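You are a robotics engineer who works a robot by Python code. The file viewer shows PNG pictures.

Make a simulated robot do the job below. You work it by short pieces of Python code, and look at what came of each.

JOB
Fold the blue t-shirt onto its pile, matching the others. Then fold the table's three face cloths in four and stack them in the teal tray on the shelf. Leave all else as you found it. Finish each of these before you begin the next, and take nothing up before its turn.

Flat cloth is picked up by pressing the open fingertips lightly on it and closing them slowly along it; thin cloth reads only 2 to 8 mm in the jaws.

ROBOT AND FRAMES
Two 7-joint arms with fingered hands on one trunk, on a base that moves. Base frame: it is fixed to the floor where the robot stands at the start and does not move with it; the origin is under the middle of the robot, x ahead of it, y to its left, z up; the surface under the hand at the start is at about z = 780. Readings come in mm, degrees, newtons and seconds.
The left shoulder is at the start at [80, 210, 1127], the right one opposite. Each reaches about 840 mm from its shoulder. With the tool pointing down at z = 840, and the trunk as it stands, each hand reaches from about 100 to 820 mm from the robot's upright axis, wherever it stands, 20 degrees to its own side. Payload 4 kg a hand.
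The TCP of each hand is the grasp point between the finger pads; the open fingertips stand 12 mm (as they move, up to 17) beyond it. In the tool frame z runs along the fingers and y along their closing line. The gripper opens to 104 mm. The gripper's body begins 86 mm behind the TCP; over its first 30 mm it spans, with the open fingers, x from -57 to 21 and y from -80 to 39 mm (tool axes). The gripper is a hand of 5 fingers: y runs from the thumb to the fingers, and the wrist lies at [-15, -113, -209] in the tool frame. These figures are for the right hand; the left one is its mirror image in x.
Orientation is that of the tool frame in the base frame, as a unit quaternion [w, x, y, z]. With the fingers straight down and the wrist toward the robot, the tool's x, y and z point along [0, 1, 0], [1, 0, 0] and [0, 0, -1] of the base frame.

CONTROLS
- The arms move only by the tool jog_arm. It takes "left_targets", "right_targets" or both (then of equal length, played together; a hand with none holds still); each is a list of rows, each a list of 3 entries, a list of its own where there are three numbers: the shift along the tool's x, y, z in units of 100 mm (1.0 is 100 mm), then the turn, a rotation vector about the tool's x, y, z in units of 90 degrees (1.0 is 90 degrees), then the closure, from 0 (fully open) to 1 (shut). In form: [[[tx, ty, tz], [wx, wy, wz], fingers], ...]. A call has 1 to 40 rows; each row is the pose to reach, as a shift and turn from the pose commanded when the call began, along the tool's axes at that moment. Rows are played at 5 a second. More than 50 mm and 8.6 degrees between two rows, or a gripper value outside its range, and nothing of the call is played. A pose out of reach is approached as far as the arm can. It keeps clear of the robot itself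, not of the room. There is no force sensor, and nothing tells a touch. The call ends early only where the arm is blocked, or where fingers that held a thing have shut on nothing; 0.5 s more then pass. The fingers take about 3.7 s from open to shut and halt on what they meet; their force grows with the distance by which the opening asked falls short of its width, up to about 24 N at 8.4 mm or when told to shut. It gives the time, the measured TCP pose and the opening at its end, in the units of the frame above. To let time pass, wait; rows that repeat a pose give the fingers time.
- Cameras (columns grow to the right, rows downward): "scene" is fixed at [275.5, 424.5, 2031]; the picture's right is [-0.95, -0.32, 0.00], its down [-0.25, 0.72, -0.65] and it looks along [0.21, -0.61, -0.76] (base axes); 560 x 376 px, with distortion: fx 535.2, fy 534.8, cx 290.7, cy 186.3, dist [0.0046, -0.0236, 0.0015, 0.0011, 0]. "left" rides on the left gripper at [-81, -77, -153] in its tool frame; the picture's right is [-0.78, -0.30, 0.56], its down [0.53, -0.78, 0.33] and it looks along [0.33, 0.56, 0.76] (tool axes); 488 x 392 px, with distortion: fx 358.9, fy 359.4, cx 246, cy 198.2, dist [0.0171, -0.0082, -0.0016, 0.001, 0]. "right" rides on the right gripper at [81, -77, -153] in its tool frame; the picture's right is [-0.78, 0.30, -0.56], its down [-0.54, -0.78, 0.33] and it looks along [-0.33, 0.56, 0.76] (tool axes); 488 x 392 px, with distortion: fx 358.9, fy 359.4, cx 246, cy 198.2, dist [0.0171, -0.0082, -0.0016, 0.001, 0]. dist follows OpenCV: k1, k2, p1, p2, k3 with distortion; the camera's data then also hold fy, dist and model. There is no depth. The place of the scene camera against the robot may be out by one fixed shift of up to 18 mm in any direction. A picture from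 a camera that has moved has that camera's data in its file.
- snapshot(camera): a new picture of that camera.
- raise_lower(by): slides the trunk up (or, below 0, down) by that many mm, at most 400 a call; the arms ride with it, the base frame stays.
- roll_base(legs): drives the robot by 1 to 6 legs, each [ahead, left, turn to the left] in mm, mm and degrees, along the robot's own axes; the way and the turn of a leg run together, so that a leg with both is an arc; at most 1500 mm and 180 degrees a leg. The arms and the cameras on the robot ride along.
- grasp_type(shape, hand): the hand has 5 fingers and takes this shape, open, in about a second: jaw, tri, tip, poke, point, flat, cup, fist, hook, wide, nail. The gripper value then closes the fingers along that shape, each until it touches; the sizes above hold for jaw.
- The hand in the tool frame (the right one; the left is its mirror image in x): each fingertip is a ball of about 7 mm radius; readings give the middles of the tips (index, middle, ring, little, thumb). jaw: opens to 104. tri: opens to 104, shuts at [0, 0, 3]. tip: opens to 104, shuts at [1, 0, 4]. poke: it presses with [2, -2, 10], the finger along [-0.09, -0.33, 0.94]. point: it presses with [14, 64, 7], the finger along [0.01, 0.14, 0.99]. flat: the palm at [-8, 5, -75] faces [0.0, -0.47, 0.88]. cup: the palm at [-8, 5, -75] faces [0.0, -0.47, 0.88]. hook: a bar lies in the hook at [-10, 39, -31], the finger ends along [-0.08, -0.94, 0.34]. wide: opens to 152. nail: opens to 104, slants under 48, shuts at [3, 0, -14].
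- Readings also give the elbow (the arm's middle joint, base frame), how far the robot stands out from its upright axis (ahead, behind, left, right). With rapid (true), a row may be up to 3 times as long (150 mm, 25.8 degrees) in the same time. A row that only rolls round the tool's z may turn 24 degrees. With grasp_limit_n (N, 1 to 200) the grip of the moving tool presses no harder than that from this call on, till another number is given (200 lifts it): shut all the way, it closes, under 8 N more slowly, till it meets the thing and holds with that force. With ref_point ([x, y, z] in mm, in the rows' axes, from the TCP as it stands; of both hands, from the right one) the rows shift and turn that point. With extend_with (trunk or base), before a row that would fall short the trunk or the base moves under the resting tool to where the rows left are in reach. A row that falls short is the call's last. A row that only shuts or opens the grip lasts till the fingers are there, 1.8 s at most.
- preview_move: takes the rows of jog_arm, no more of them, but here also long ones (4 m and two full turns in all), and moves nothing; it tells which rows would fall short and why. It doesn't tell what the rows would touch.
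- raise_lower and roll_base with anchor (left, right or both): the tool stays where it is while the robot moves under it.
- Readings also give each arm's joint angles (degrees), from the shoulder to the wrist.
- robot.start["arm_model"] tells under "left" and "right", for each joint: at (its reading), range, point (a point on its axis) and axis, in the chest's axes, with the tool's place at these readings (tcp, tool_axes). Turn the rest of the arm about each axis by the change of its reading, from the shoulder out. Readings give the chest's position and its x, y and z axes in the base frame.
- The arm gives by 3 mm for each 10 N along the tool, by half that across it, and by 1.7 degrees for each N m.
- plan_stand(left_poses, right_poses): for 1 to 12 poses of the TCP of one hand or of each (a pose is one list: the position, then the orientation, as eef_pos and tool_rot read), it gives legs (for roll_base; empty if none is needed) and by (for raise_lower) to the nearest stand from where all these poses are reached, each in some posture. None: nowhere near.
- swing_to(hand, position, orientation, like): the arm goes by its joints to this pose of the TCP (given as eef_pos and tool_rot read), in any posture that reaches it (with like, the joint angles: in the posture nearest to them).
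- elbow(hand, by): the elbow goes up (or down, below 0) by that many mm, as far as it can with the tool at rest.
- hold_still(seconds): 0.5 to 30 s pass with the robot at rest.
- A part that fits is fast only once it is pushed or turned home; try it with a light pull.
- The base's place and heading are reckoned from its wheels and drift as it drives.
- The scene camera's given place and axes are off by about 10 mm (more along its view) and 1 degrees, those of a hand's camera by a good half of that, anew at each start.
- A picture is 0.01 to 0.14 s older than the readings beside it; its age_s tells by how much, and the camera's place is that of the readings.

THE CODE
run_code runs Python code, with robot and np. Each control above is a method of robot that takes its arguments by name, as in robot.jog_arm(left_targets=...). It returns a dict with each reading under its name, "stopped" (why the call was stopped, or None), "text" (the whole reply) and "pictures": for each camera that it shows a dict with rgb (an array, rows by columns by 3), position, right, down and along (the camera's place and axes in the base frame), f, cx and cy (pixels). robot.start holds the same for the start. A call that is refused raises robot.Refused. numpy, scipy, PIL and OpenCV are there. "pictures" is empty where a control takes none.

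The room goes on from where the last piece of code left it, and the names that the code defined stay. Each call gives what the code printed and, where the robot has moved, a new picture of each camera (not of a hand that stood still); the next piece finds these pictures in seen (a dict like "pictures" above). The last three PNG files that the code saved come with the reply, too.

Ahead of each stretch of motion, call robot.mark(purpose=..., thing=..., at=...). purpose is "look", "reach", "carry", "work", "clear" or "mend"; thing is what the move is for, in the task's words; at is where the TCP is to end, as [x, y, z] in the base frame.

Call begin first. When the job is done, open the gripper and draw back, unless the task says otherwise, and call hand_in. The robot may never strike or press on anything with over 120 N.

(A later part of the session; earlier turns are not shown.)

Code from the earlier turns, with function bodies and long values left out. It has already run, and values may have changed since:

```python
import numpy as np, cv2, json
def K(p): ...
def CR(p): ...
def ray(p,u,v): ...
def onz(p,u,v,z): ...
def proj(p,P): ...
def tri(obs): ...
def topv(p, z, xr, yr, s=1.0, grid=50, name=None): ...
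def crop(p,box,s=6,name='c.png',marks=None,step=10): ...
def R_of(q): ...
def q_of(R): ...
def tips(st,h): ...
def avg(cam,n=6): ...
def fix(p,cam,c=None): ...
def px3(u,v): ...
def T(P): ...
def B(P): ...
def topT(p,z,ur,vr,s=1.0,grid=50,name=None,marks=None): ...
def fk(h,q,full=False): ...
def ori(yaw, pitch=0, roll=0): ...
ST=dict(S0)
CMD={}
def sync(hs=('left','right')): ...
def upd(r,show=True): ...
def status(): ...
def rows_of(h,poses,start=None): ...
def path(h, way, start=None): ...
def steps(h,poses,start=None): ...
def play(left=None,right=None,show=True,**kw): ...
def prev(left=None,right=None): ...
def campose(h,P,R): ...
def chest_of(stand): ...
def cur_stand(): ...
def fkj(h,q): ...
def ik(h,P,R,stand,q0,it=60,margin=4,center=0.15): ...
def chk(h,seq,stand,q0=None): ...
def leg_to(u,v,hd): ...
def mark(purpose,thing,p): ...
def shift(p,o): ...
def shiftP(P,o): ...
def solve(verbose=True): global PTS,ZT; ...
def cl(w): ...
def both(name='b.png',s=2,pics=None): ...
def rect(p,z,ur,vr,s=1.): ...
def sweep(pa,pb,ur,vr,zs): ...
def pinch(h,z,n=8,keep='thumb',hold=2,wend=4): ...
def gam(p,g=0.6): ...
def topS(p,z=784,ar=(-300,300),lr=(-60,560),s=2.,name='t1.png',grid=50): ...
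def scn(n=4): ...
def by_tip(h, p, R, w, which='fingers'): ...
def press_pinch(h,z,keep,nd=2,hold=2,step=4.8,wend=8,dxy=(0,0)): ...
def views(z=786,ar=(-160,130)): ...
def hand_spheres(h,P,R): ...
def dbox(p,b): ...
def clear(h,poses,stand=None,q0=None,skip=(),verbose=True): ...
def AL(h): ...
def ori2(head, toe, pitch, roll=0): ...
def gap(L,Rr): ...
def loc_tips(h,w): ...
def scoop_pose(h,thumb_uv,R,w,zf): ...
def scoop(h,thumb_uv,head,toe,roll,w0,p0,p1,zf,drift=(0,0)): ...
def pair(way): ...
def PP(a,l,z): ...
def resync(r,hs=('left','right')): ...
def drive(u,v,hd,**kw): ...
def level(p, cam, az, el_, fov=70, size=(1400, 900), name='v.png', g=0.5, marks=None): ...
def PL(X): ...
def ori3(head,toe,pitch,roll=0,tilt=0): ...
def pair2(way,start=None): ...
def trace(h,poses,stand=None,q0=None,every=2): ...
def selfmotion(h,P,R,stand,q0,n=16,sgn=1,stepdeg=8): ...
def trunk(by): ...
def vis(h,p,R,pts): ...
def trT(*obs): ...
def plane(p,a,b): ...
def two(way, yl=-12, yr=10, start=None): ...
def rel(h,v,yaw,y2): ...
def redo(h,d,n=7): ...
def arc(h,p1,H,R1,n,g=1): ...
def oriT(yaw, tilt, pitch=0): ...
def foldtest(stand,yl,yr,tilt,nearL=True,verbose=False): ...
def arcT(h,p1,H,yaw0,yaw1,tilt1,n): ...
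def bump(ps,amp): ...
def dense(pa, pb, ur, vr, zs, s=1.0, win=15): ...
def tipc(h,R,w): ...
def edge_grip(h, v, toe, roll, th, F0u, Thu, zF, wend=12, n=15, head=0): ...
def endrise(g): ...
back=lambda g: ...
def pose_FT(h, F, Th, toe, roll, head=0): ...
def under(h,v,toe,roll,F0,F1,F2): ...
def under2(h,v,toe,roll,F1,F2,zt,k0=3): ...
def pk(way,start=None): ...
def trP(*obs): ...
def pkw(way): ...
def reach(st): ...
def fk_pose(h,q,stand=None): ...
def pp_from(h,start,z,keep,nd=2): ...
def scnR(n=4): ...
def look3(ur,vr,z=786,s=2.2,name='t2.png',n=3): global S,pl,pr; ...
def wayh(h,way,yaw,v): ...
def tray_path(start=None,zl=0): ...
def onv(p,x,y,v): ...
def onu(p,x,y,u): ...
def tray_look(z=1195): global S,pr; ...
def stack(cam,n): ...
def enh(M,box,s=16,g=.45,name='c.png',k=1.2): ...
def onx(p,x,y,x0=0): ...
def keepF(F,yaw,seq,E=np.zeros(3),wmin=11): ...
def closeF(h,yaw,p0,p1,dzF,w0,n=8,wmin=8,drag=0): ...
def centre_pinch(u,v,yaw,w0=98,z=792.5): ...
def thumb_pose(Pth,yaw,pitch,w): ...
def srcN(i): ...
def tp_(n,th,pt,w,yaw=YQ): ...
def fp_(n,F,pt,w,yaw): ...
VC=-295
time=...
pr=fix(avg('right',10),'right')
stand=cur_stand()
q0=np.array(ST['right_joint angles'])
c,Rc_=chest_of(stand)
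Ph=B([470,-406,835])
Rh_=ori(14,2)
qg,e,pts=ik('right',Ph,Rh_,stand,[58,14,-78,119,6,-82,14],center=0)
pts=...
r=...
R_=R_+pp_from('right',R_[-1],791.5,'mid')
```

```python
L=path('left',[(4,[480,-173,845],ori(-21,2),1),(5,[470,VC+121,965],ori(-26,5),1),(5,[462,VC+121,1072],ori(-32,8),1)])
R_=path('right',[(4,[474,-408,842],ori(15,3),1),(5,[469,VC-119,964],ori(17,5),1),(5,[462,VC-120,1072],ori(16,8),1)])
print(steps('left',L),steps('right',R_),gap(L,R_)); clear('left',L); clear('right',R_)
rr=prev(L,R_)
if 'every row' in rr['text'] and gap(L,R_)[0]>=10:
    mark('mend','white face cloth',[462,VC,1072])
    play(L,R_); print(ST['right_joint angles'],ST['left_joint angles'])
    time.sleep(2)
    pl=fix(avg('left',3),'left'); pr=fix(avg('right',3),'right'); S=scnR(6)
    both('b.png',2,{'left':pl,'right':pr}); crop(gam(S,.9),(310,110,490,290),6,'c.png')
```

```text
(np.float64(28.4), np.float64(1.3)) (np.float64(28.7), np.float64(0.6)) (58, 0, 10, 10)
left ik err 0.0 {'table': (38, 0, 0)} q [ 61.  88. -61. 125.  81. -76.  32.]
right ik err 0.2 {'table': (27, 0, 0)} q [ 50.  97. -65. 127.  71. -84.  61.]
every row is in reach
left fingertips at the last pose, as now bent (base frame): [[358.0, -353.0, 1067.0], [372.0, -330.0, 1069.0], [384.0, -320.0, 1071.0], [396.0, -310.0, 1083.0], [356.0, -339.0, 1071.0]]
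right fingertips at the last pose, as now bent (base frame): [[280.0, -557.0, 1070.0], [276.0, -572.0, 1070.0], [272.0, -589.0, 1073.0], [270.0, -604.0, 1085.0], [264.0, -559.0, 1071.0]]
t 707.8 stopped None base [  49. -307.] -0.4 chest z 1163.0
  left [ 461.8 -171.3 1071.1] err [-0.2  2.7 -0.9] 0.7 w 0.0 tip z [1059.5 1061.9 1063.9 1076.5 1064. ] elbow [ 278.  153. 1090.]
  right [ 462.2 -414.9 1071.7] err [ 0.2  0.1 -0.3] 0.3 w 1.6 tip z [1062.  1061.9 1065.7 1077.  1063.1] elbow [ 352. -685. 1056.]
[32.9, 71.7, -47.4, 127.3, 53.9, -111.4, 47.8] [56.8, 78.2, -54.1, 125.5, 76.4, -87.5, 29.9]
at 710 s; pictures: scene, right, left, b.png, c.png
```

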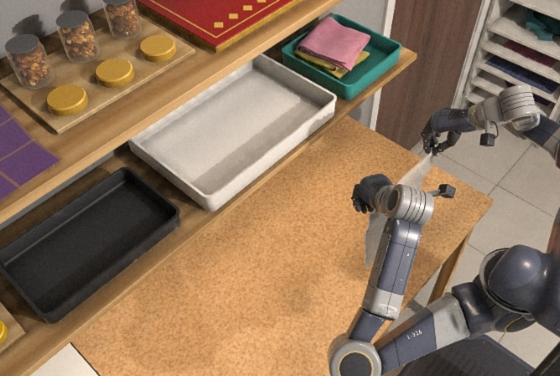

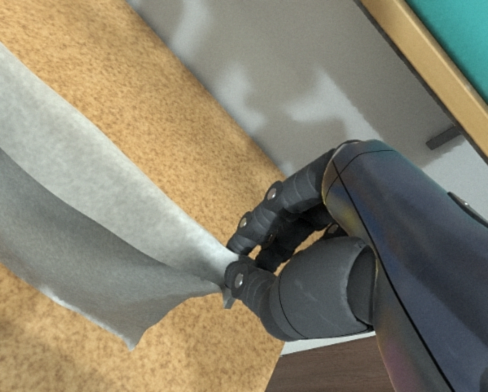

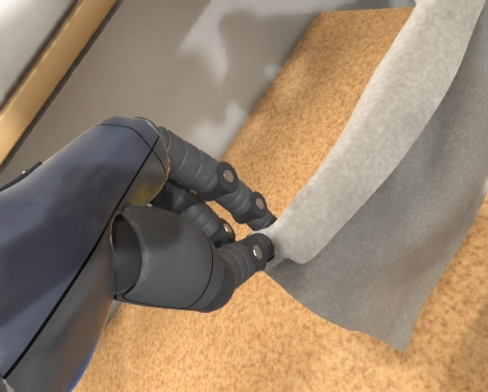

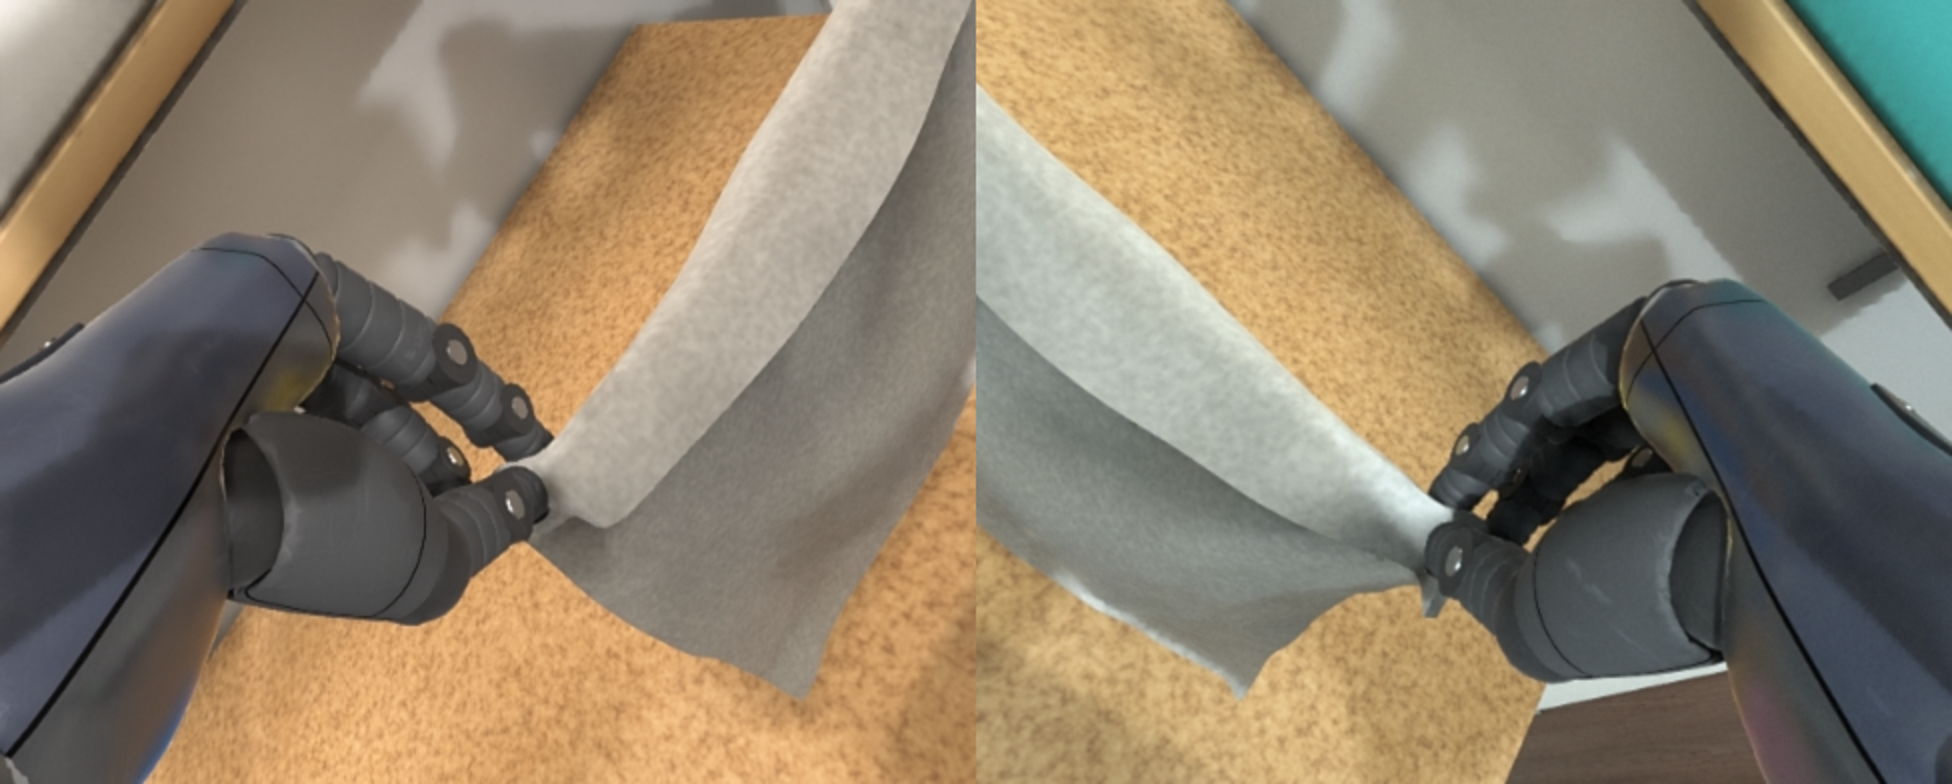

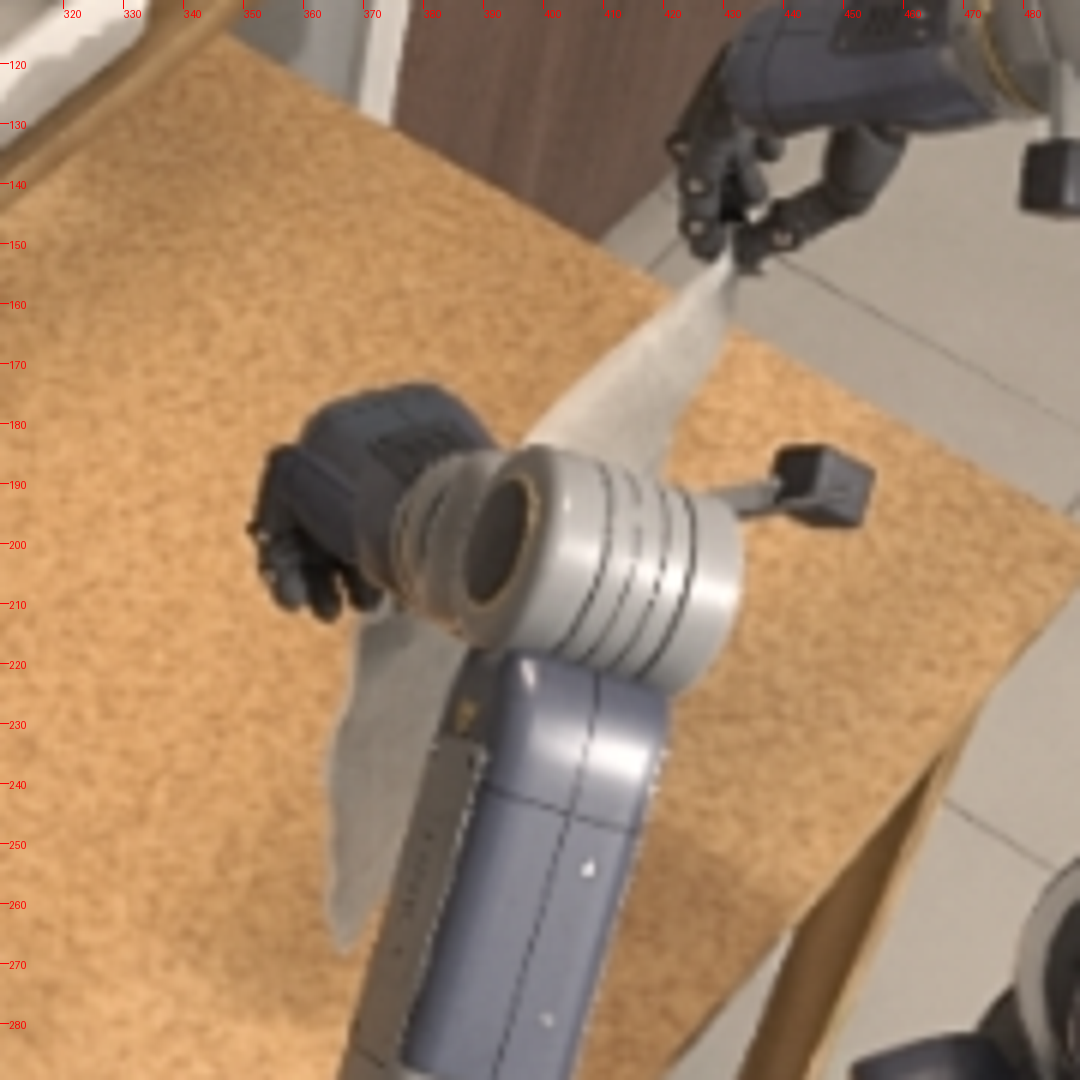

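```python
pl=fix(avg('left',4),'left'); pr=fix(avg('right',4),'right'); S=scnR(8)
print('BL',trT((S,366.5,268.5),(pl,403,349)))
print('BR',[T(onz(pr,133,349,z)).round() for z in (805,815,825,835)])
both('b.png',2,{'left':pl,'right':pr})
L=path('left',[(3,[470,VC+121,1036],ori(-27,7),1),(3,[528,VC+121,1004],ori(-21,6),1),(8,[672,VC+121,880],ori(-16,5),1)])
R_=path('right',[(3,[470,VC-120,1036],ori(15,7),1),(3,[528,VC-120,1004],ori(14,6),1),(8,[672,VC-120,879],ori(13,5),1)])
print(steps('left',L),steps('right',R_),gap(L,R_)); clear('left',L); clear('right',R_)
rr=prev(L,R_)
```

```text
BL (array([ 452. , -166.4,  823.8]), array([0., 0.]))
BR [array([ 488., -449.,  805.]), array([ 485., -447.,  815.]), array([ 482., -445.,  825.]), array([ 478., -443.,  835.])]
(np.float64(31.5), np.float64(2.0)) (np.float64(31.6), np.float64(0.5)) (66, 13, 10, 10)
left ik err 0.0 {'shelf': (55, 13, 9)} q [ 38.  67. -80.  81.  46. -58.  30.]
right ik err 0.2 {'shelf': (58, 13, 9)} q [ 32.  69. -83.  80.  43. -59.  39.]
every row is in reach
left fingertips at the last pose, as now bent (base frame): [[558.0, -433.0, 875.0], [565.0, -407.0, 878.0], [574.0, -394.0, 880.0], [583.0, -381.0, 892.0], [552.0, -420.0, 880.0]]
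right fingertips at the last pose, as now bent (base frame): [[474.0, -637.0, 875.0], [466.0, -652.0, 877.0], [460.0, -669.0, 879.0], [458.0, -682.0, 891.0], [458.0, -638.0, 878.0]]
at 712 s; pictures: scene, b.png
```

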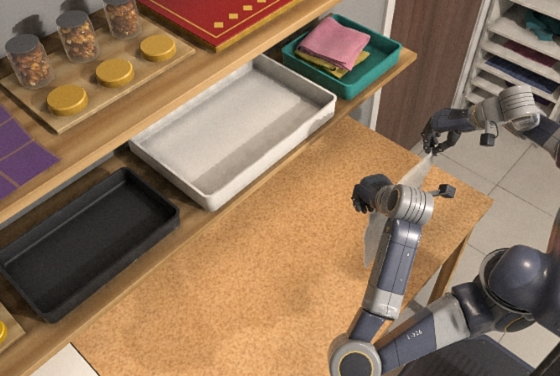

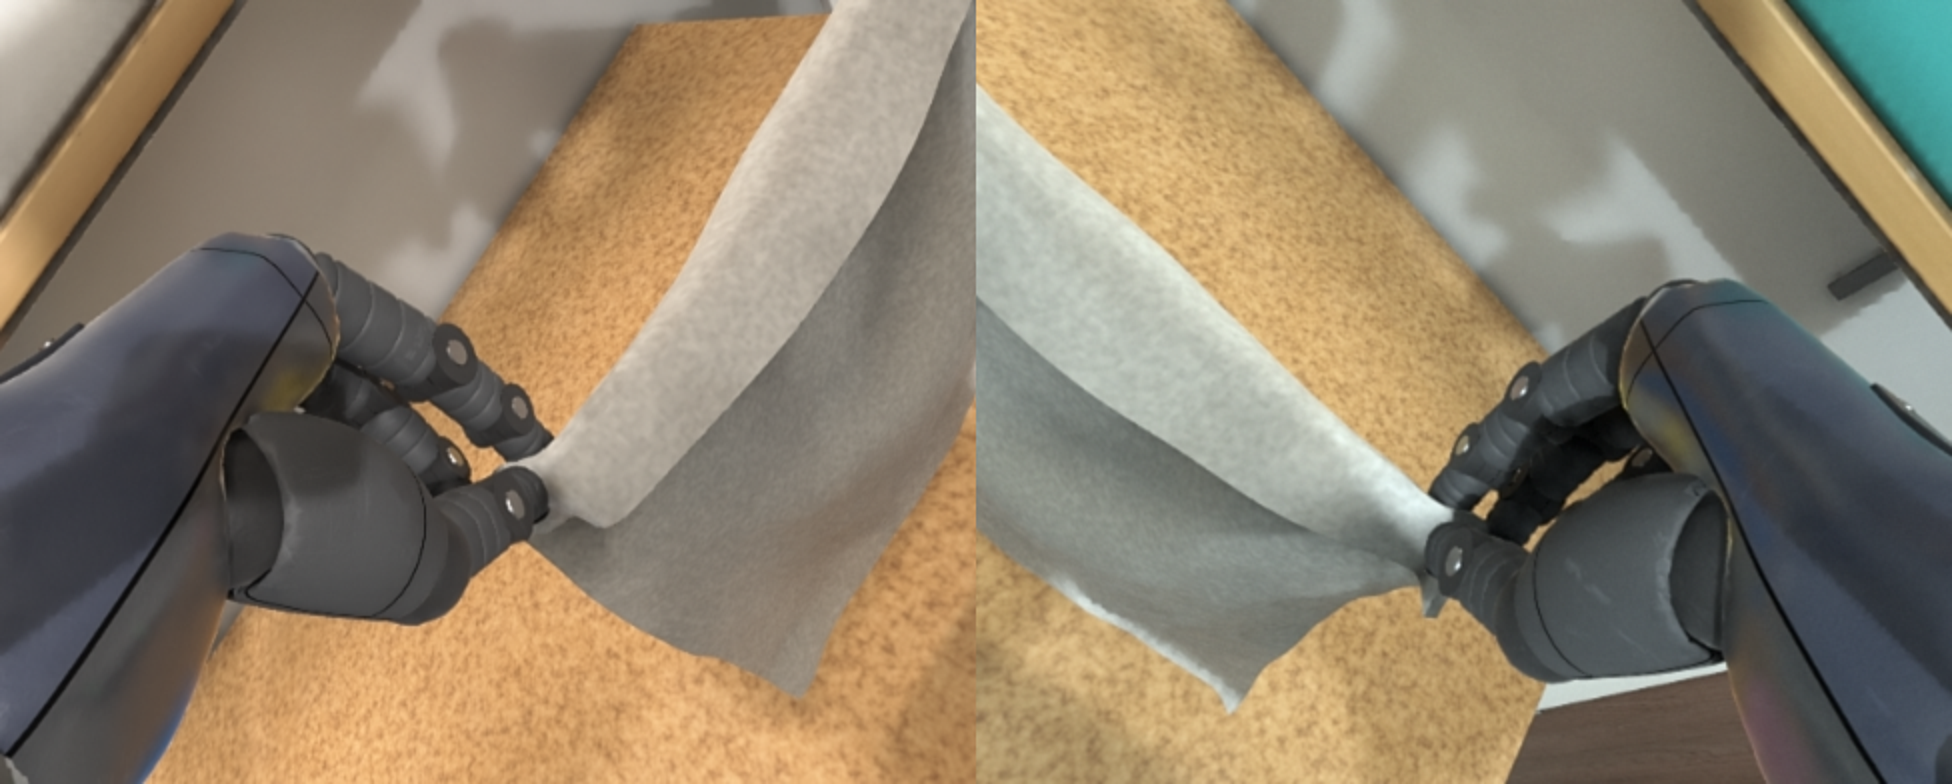

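```python
L=path('left',[(3,[472,VC+121,1036],ori(-27,7),1),(3,[534,VC+121,1005],ori(-21,6),1),(8,[684,VC+121,882],ori(-16,5),1)])
R_=path('right',[(3,[472,VC-120,1035],ori(15,7),1),(3,[534,VC-120,1004],ori(14,6),1),(8,[684,VC-120,881],ori(13,5),1)])
clear('left',L); clear('right',R_)
rr=prev(L,R_)
if 'every row' in rr['text']:
    mark('work','white face cloth',[684,VC,882])
    play(L,R_); print(ST['right_joint angles'],ST['left_joint angles'])
    look3((450,780),(-500,-100),z=785,s=2.1)
    crop(gam(S,.9),(280,130,440,290),7,'c.png')
```

```text
left ik err 0.0 {'shelf': (45, 13, 9)} q [ 36.  68. -79.  78.  47. -57.  28.]
right ik err 0.2 {'shelf': (47, 13, 9)} q [ 31.  69. -81.  77.  44. -58.  37.]
every row is in reach
left fingertips at the last pose, as now bent (base frame): [[569.0, -437.0, 877.0], [576.0, -412.0, 880.0], [585.0, -399.0, 882.0], [595.0, -386.0, 894.0], [563.0, -425.0, 882.0]]
right fingertips at the last pose, as now bent (base frame): [[485.0, -641.0, 877.0], [477.0, -657.0, 879.0], [471.0, -673.0, 881.0], [469.0, -687.0, 893.0], [470.0, -643.0, 880.0]]
t 715.3 stopped None base [  49. -307.] -0.4 chest z 1163.7
  left [ 684.5 -171.   881.4] err [ 0.5  3.  -0.6] 0.3 w 0.0 tip z [869.  872.2 874.4 887.1 874. ] elbow [ 337.   76. 1033.]
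  right [ 683.5 -414.9  880.7] err [-0.5  0.1 -0.3] 0.2 w 1.6 tip z [870.4 870.6 874.6 886.  872.3] elbow [ 343. -660. 1011.]
[28.5, 60.7, -69.5, 77.9, 36.6, -63.9, 29.7] [36.5, 65.0, -76.2, 79.1, 45.1, -58.8, 26.1]
at 715 s; pictures: scene, right, left, t2.png, b.png, c.png
```

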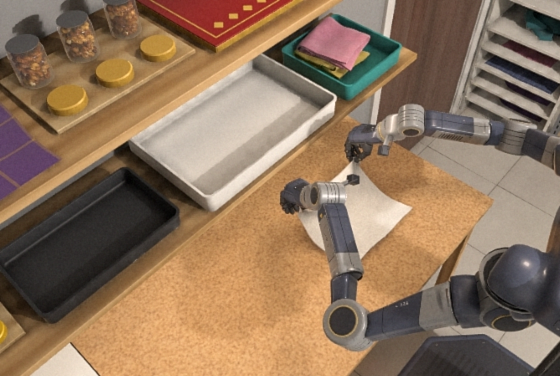

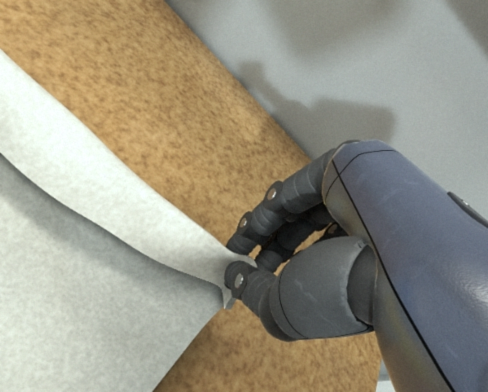

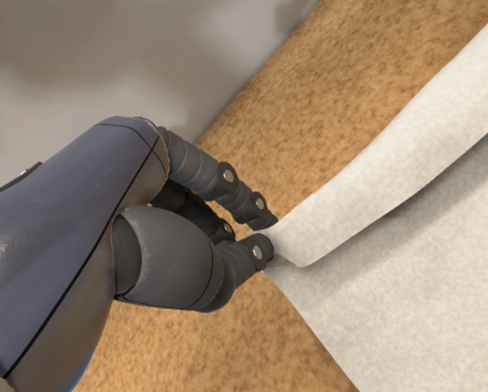

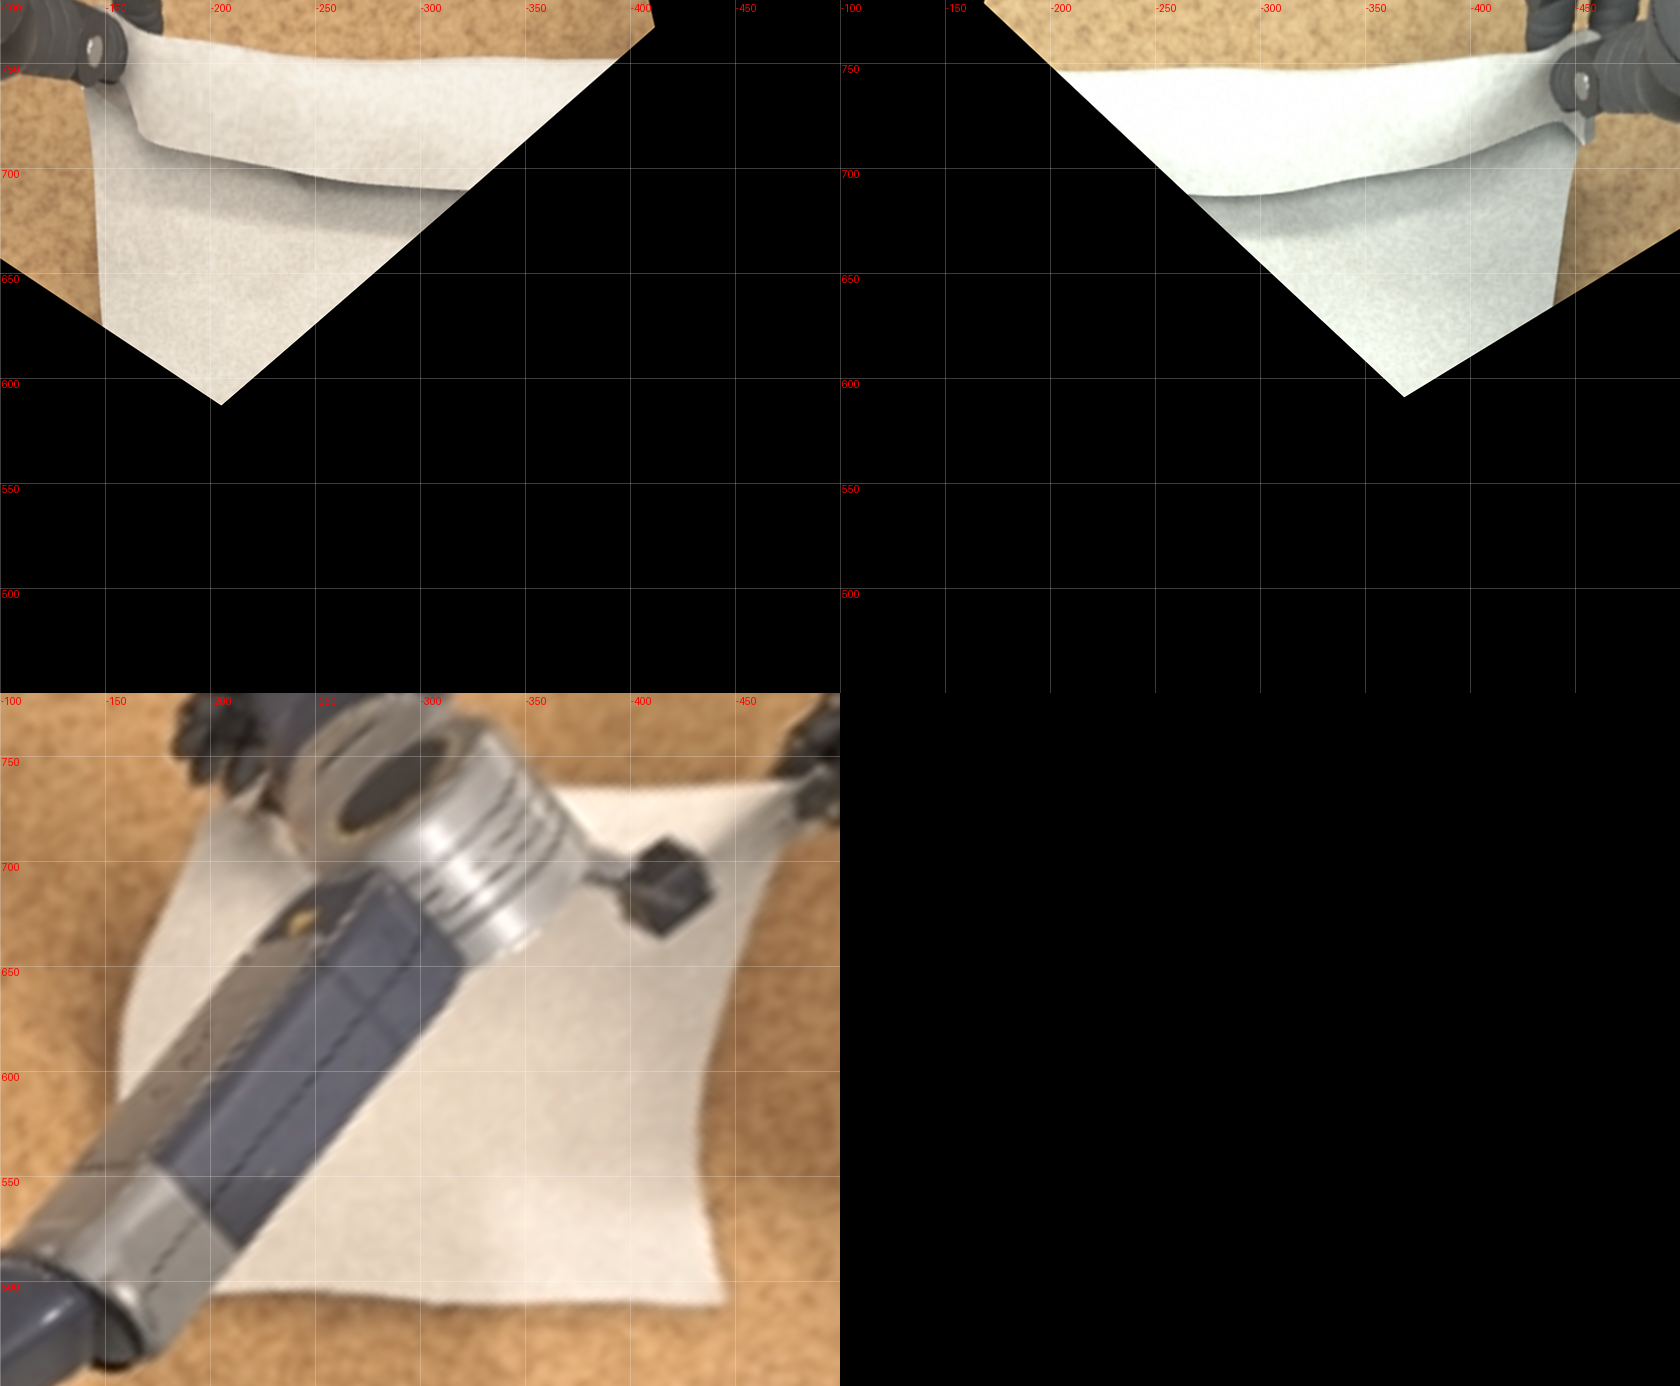

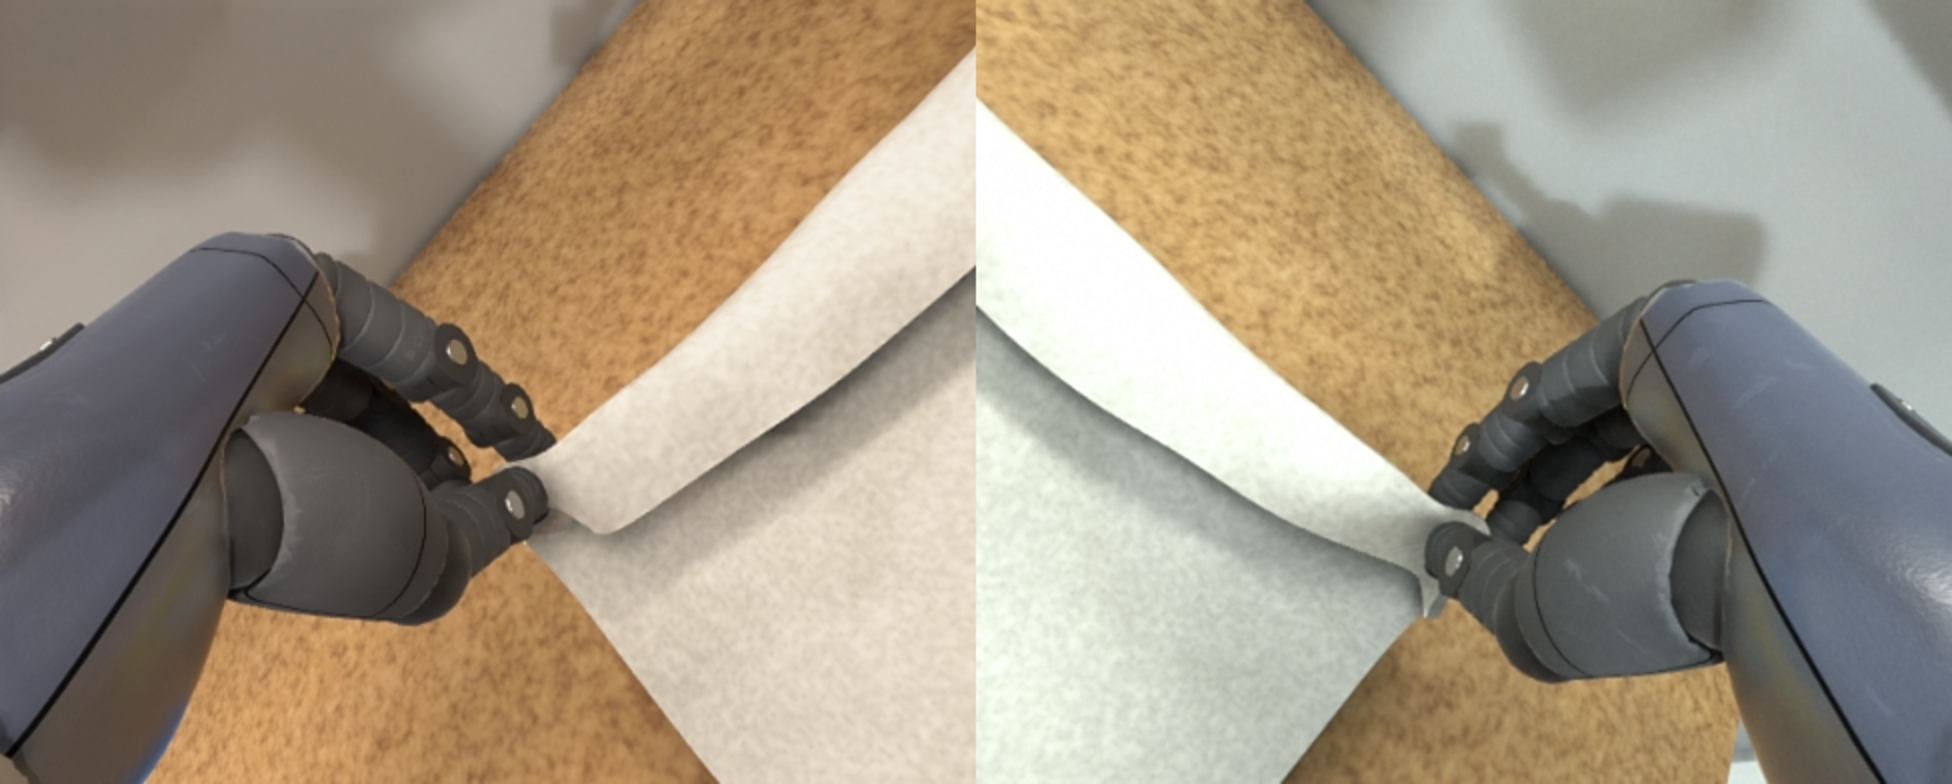

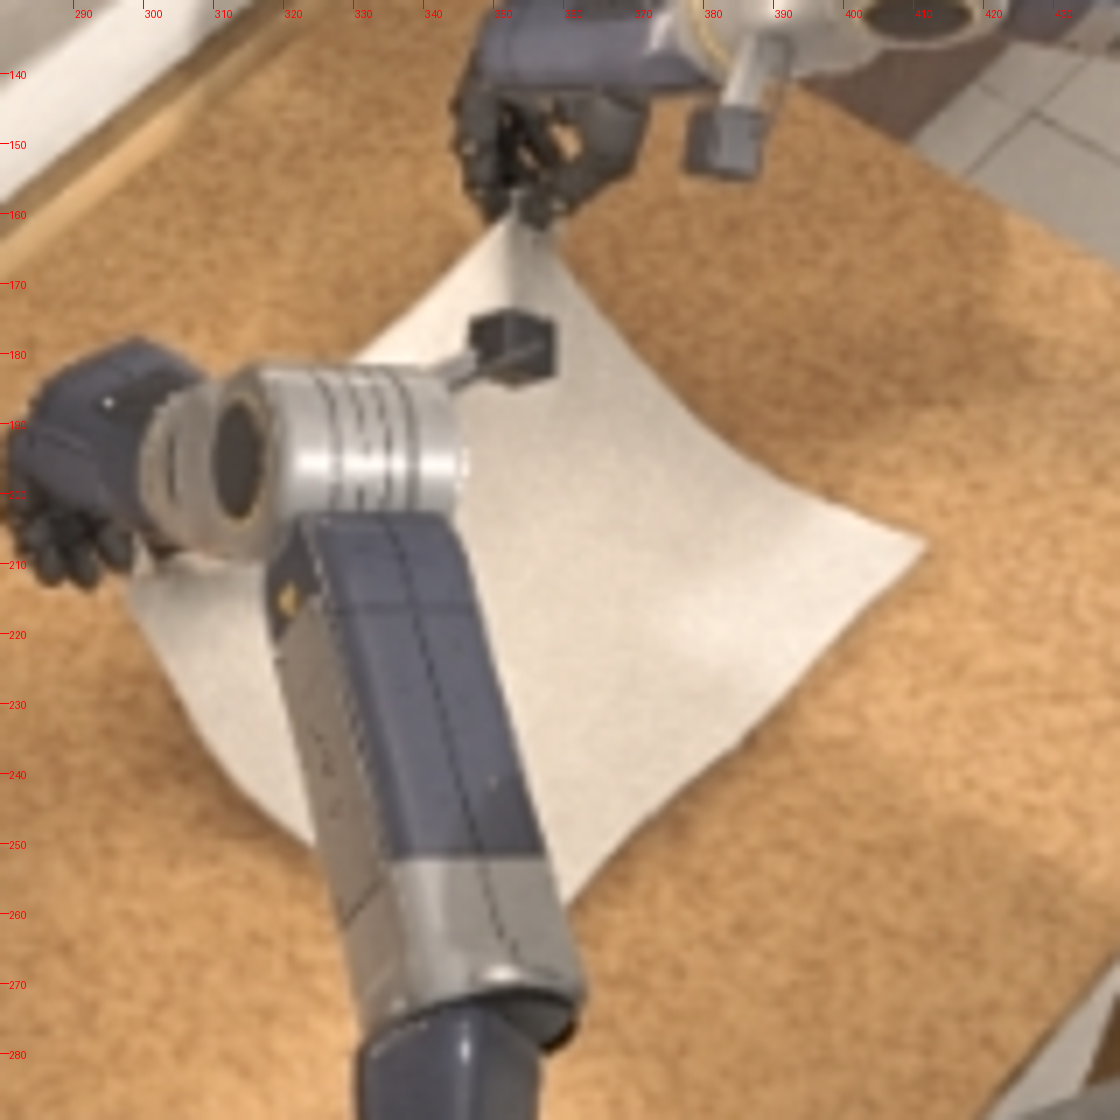

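```python
L=path('left',[(4,[625,-173,880],ori(-15,3),1),(4,[560,-173,862],ori(-14,1),1),(3,[531,-173,838],ori(-14,0),1),(3,[535,-173,817],ori(-14,0),1)])
R_=path('right',[(4,[623,-417,879],ori(13,3),1),(4,[557,-419,861],ori(12,1),1),(3,[527,-420,837],ori(12,0),1),(3,[531,-421,816],ori(12,0),1)])
print(steps('left',L),steps('right',R_),gap(L,R_))
rr=prev(L,R_)
if 'every row' in rr['text']:
    mark('work','white face cloth',[533,-297,816])
    play(L,R_)
    look3((450,700),(-480,-120),z=787,s=2.4)
```

```text
(np.float64(19.3), np.float64(0.6)) (np.float64(20.0), np.float64(0.6)) (60, 7, 10, 10)
every row is in reach
left fingertips at the last pose, as now bent (base frame): [[432.0, -380.0, 810.0], [438.0, -355.0, 814.0], [446.0, -341.0, 816.0], [457.0, -329.0, 828.0], [426.0, -367.0, 816.0]]
right fingertips at the last pose, as now bent (base frame): [[341.0, -588.0, 811.0], [333.0, -604.0, 813.0], [327.0, -620.0, 816.0], [326.0, -634.0, 828.0], [326.0, -589.0, 815.0]]
t 718.4 stopped None base [  49. -307.] -0.4 chest z 1164.0
  left [ 535.3 -171.1  816.1] err [ 0.3  1.9 -0.9] 0.7 w 0.0 tip z [802.6 806.7 809.  821.6 808.7] elbow [244. 105. 976.]
  right [ 530.4 -421.   816.6] err [-0.6  0.   0.6] 0.2 w 1.3 tip z [805.4 806.  810.1 821.5 808.5] elbow [ 244. -690.  947.]
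at 718 s; pictures: scene, right, left, t2.png, b.png
```

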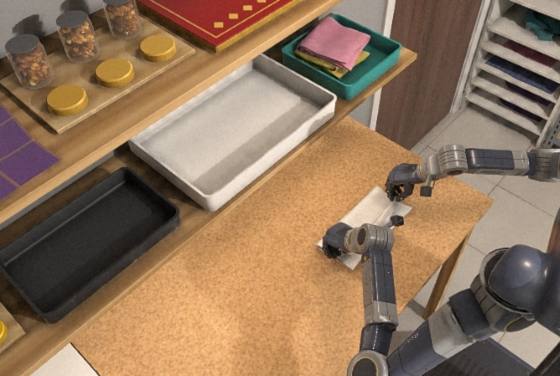

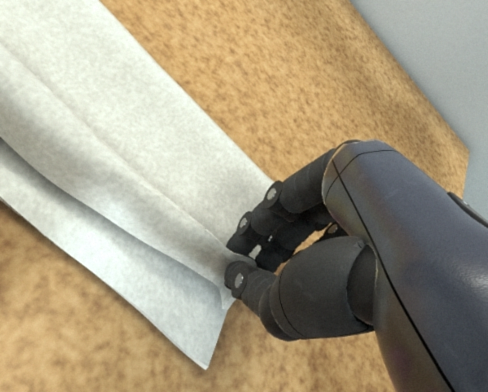

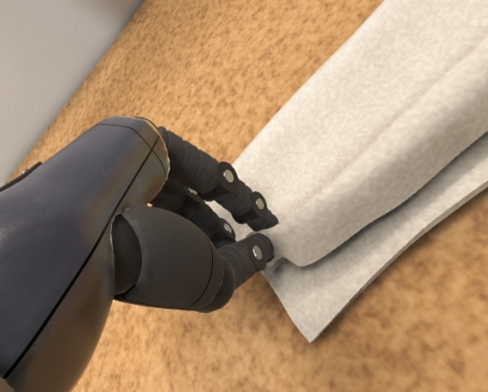

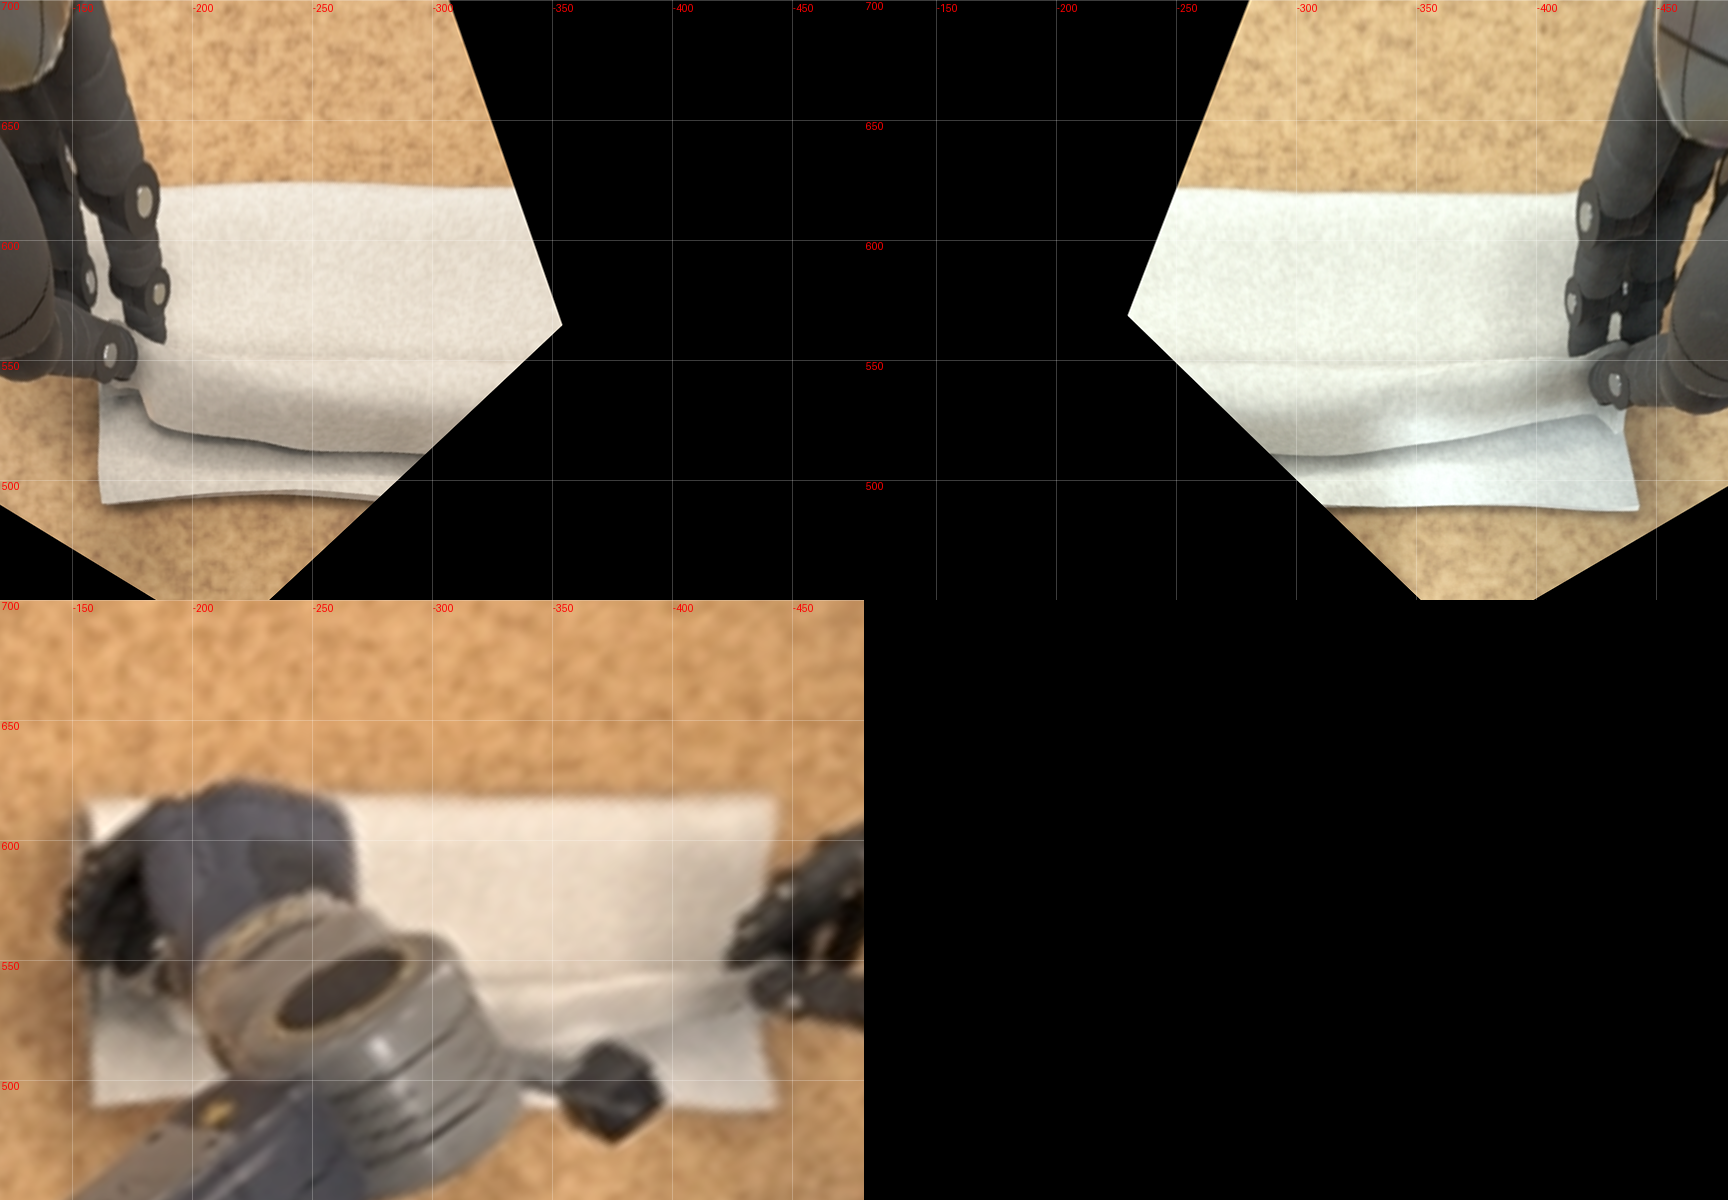

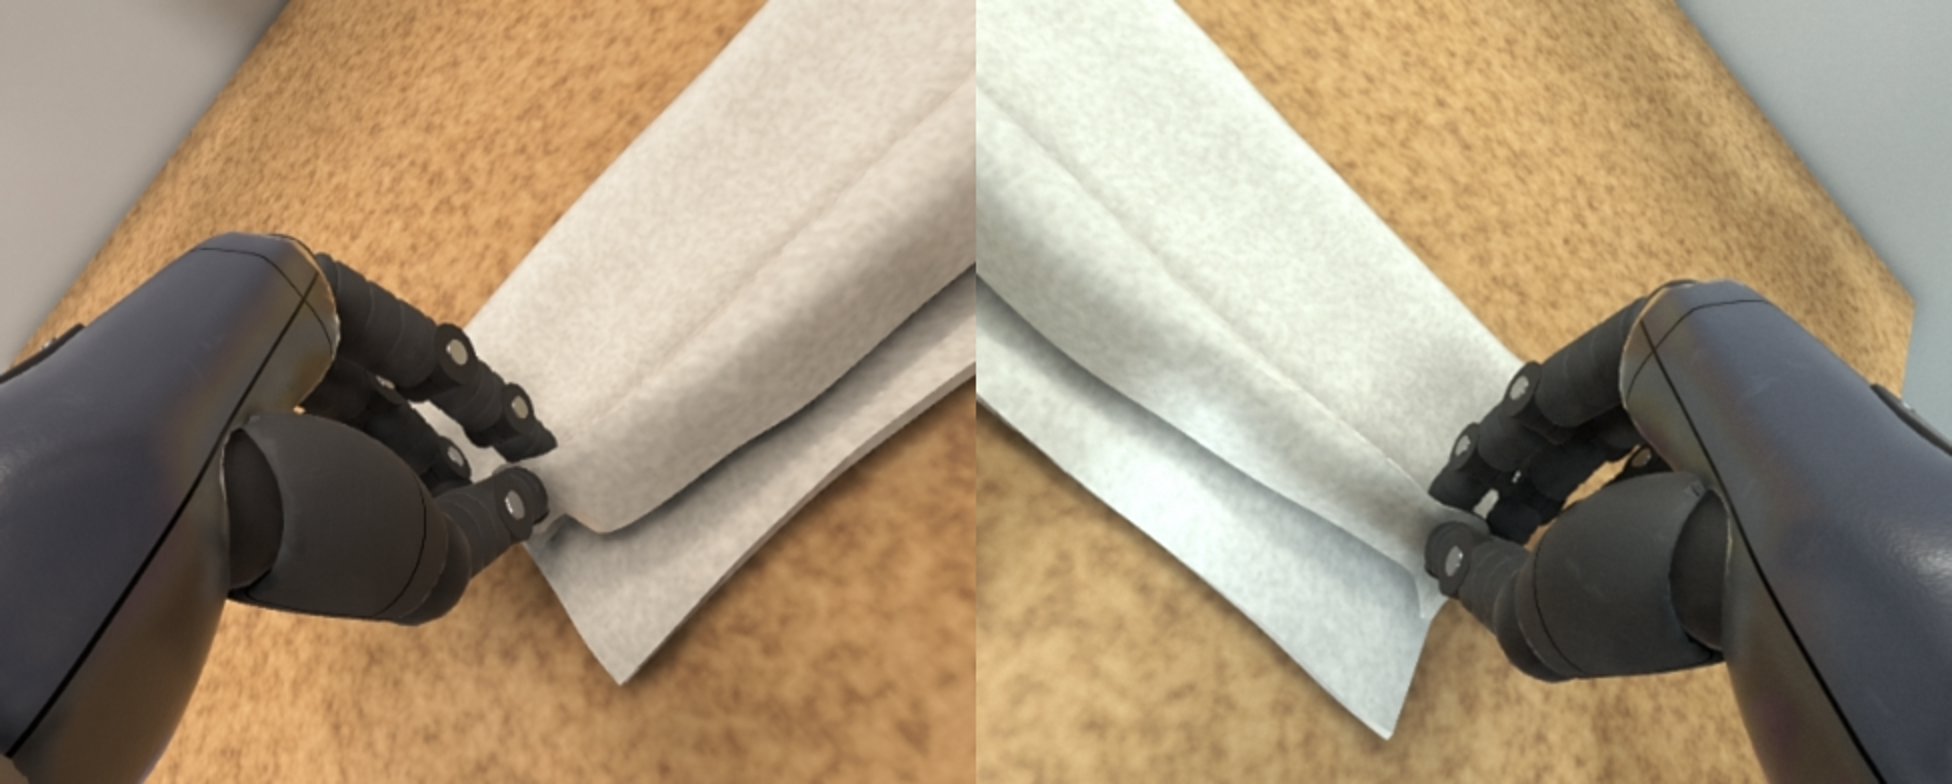

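```python
mark('clear','white face cloth',[515,-297,845])
L=path('left',[(2,[534,-173,813],ori(-14,0),cl(8)),(6,[519,-169,812],ori(-14,0),cl(41)),(1,[518,-169,813],ori(-14,0),cl(44)),(3,[517,-166,845],ori(-15,1),cl(44))])
R_=path('right',[(2,[530,-421,812],ori(12,0),cl(8)),(6,[515,-424.5,811],ori(12,0),cl(41)),(1,[514,-425,812],ori(12,0),cl(44)),(3,[515,-426,844],ori(14,1),cl(46))])
play(L,R_)
look3((450,700),(-480,-120),z=789,s=2.4)
```

```text
t 721.3 stopped None base [  49. -307.] -0.4 chest z 1162.7
  left [ 517.3 -163.9  844.4] err [ 0.3  2.1 -0.6] 0.5 w 42.0 tip z [833.6 833.5 838.1 849.8 834.6] elbow [233. 118. 983.]
  right [ 514.7 -425.5  843.9] err [-0.3  0.5 -0.1] 0.4 w 43.8 tip z [832.7 833.1 837.7 849.8 833.1] elbow [ 241. -700.  952.]
at 721 s; pictures: scene, right, left, t2.png, b.png
```

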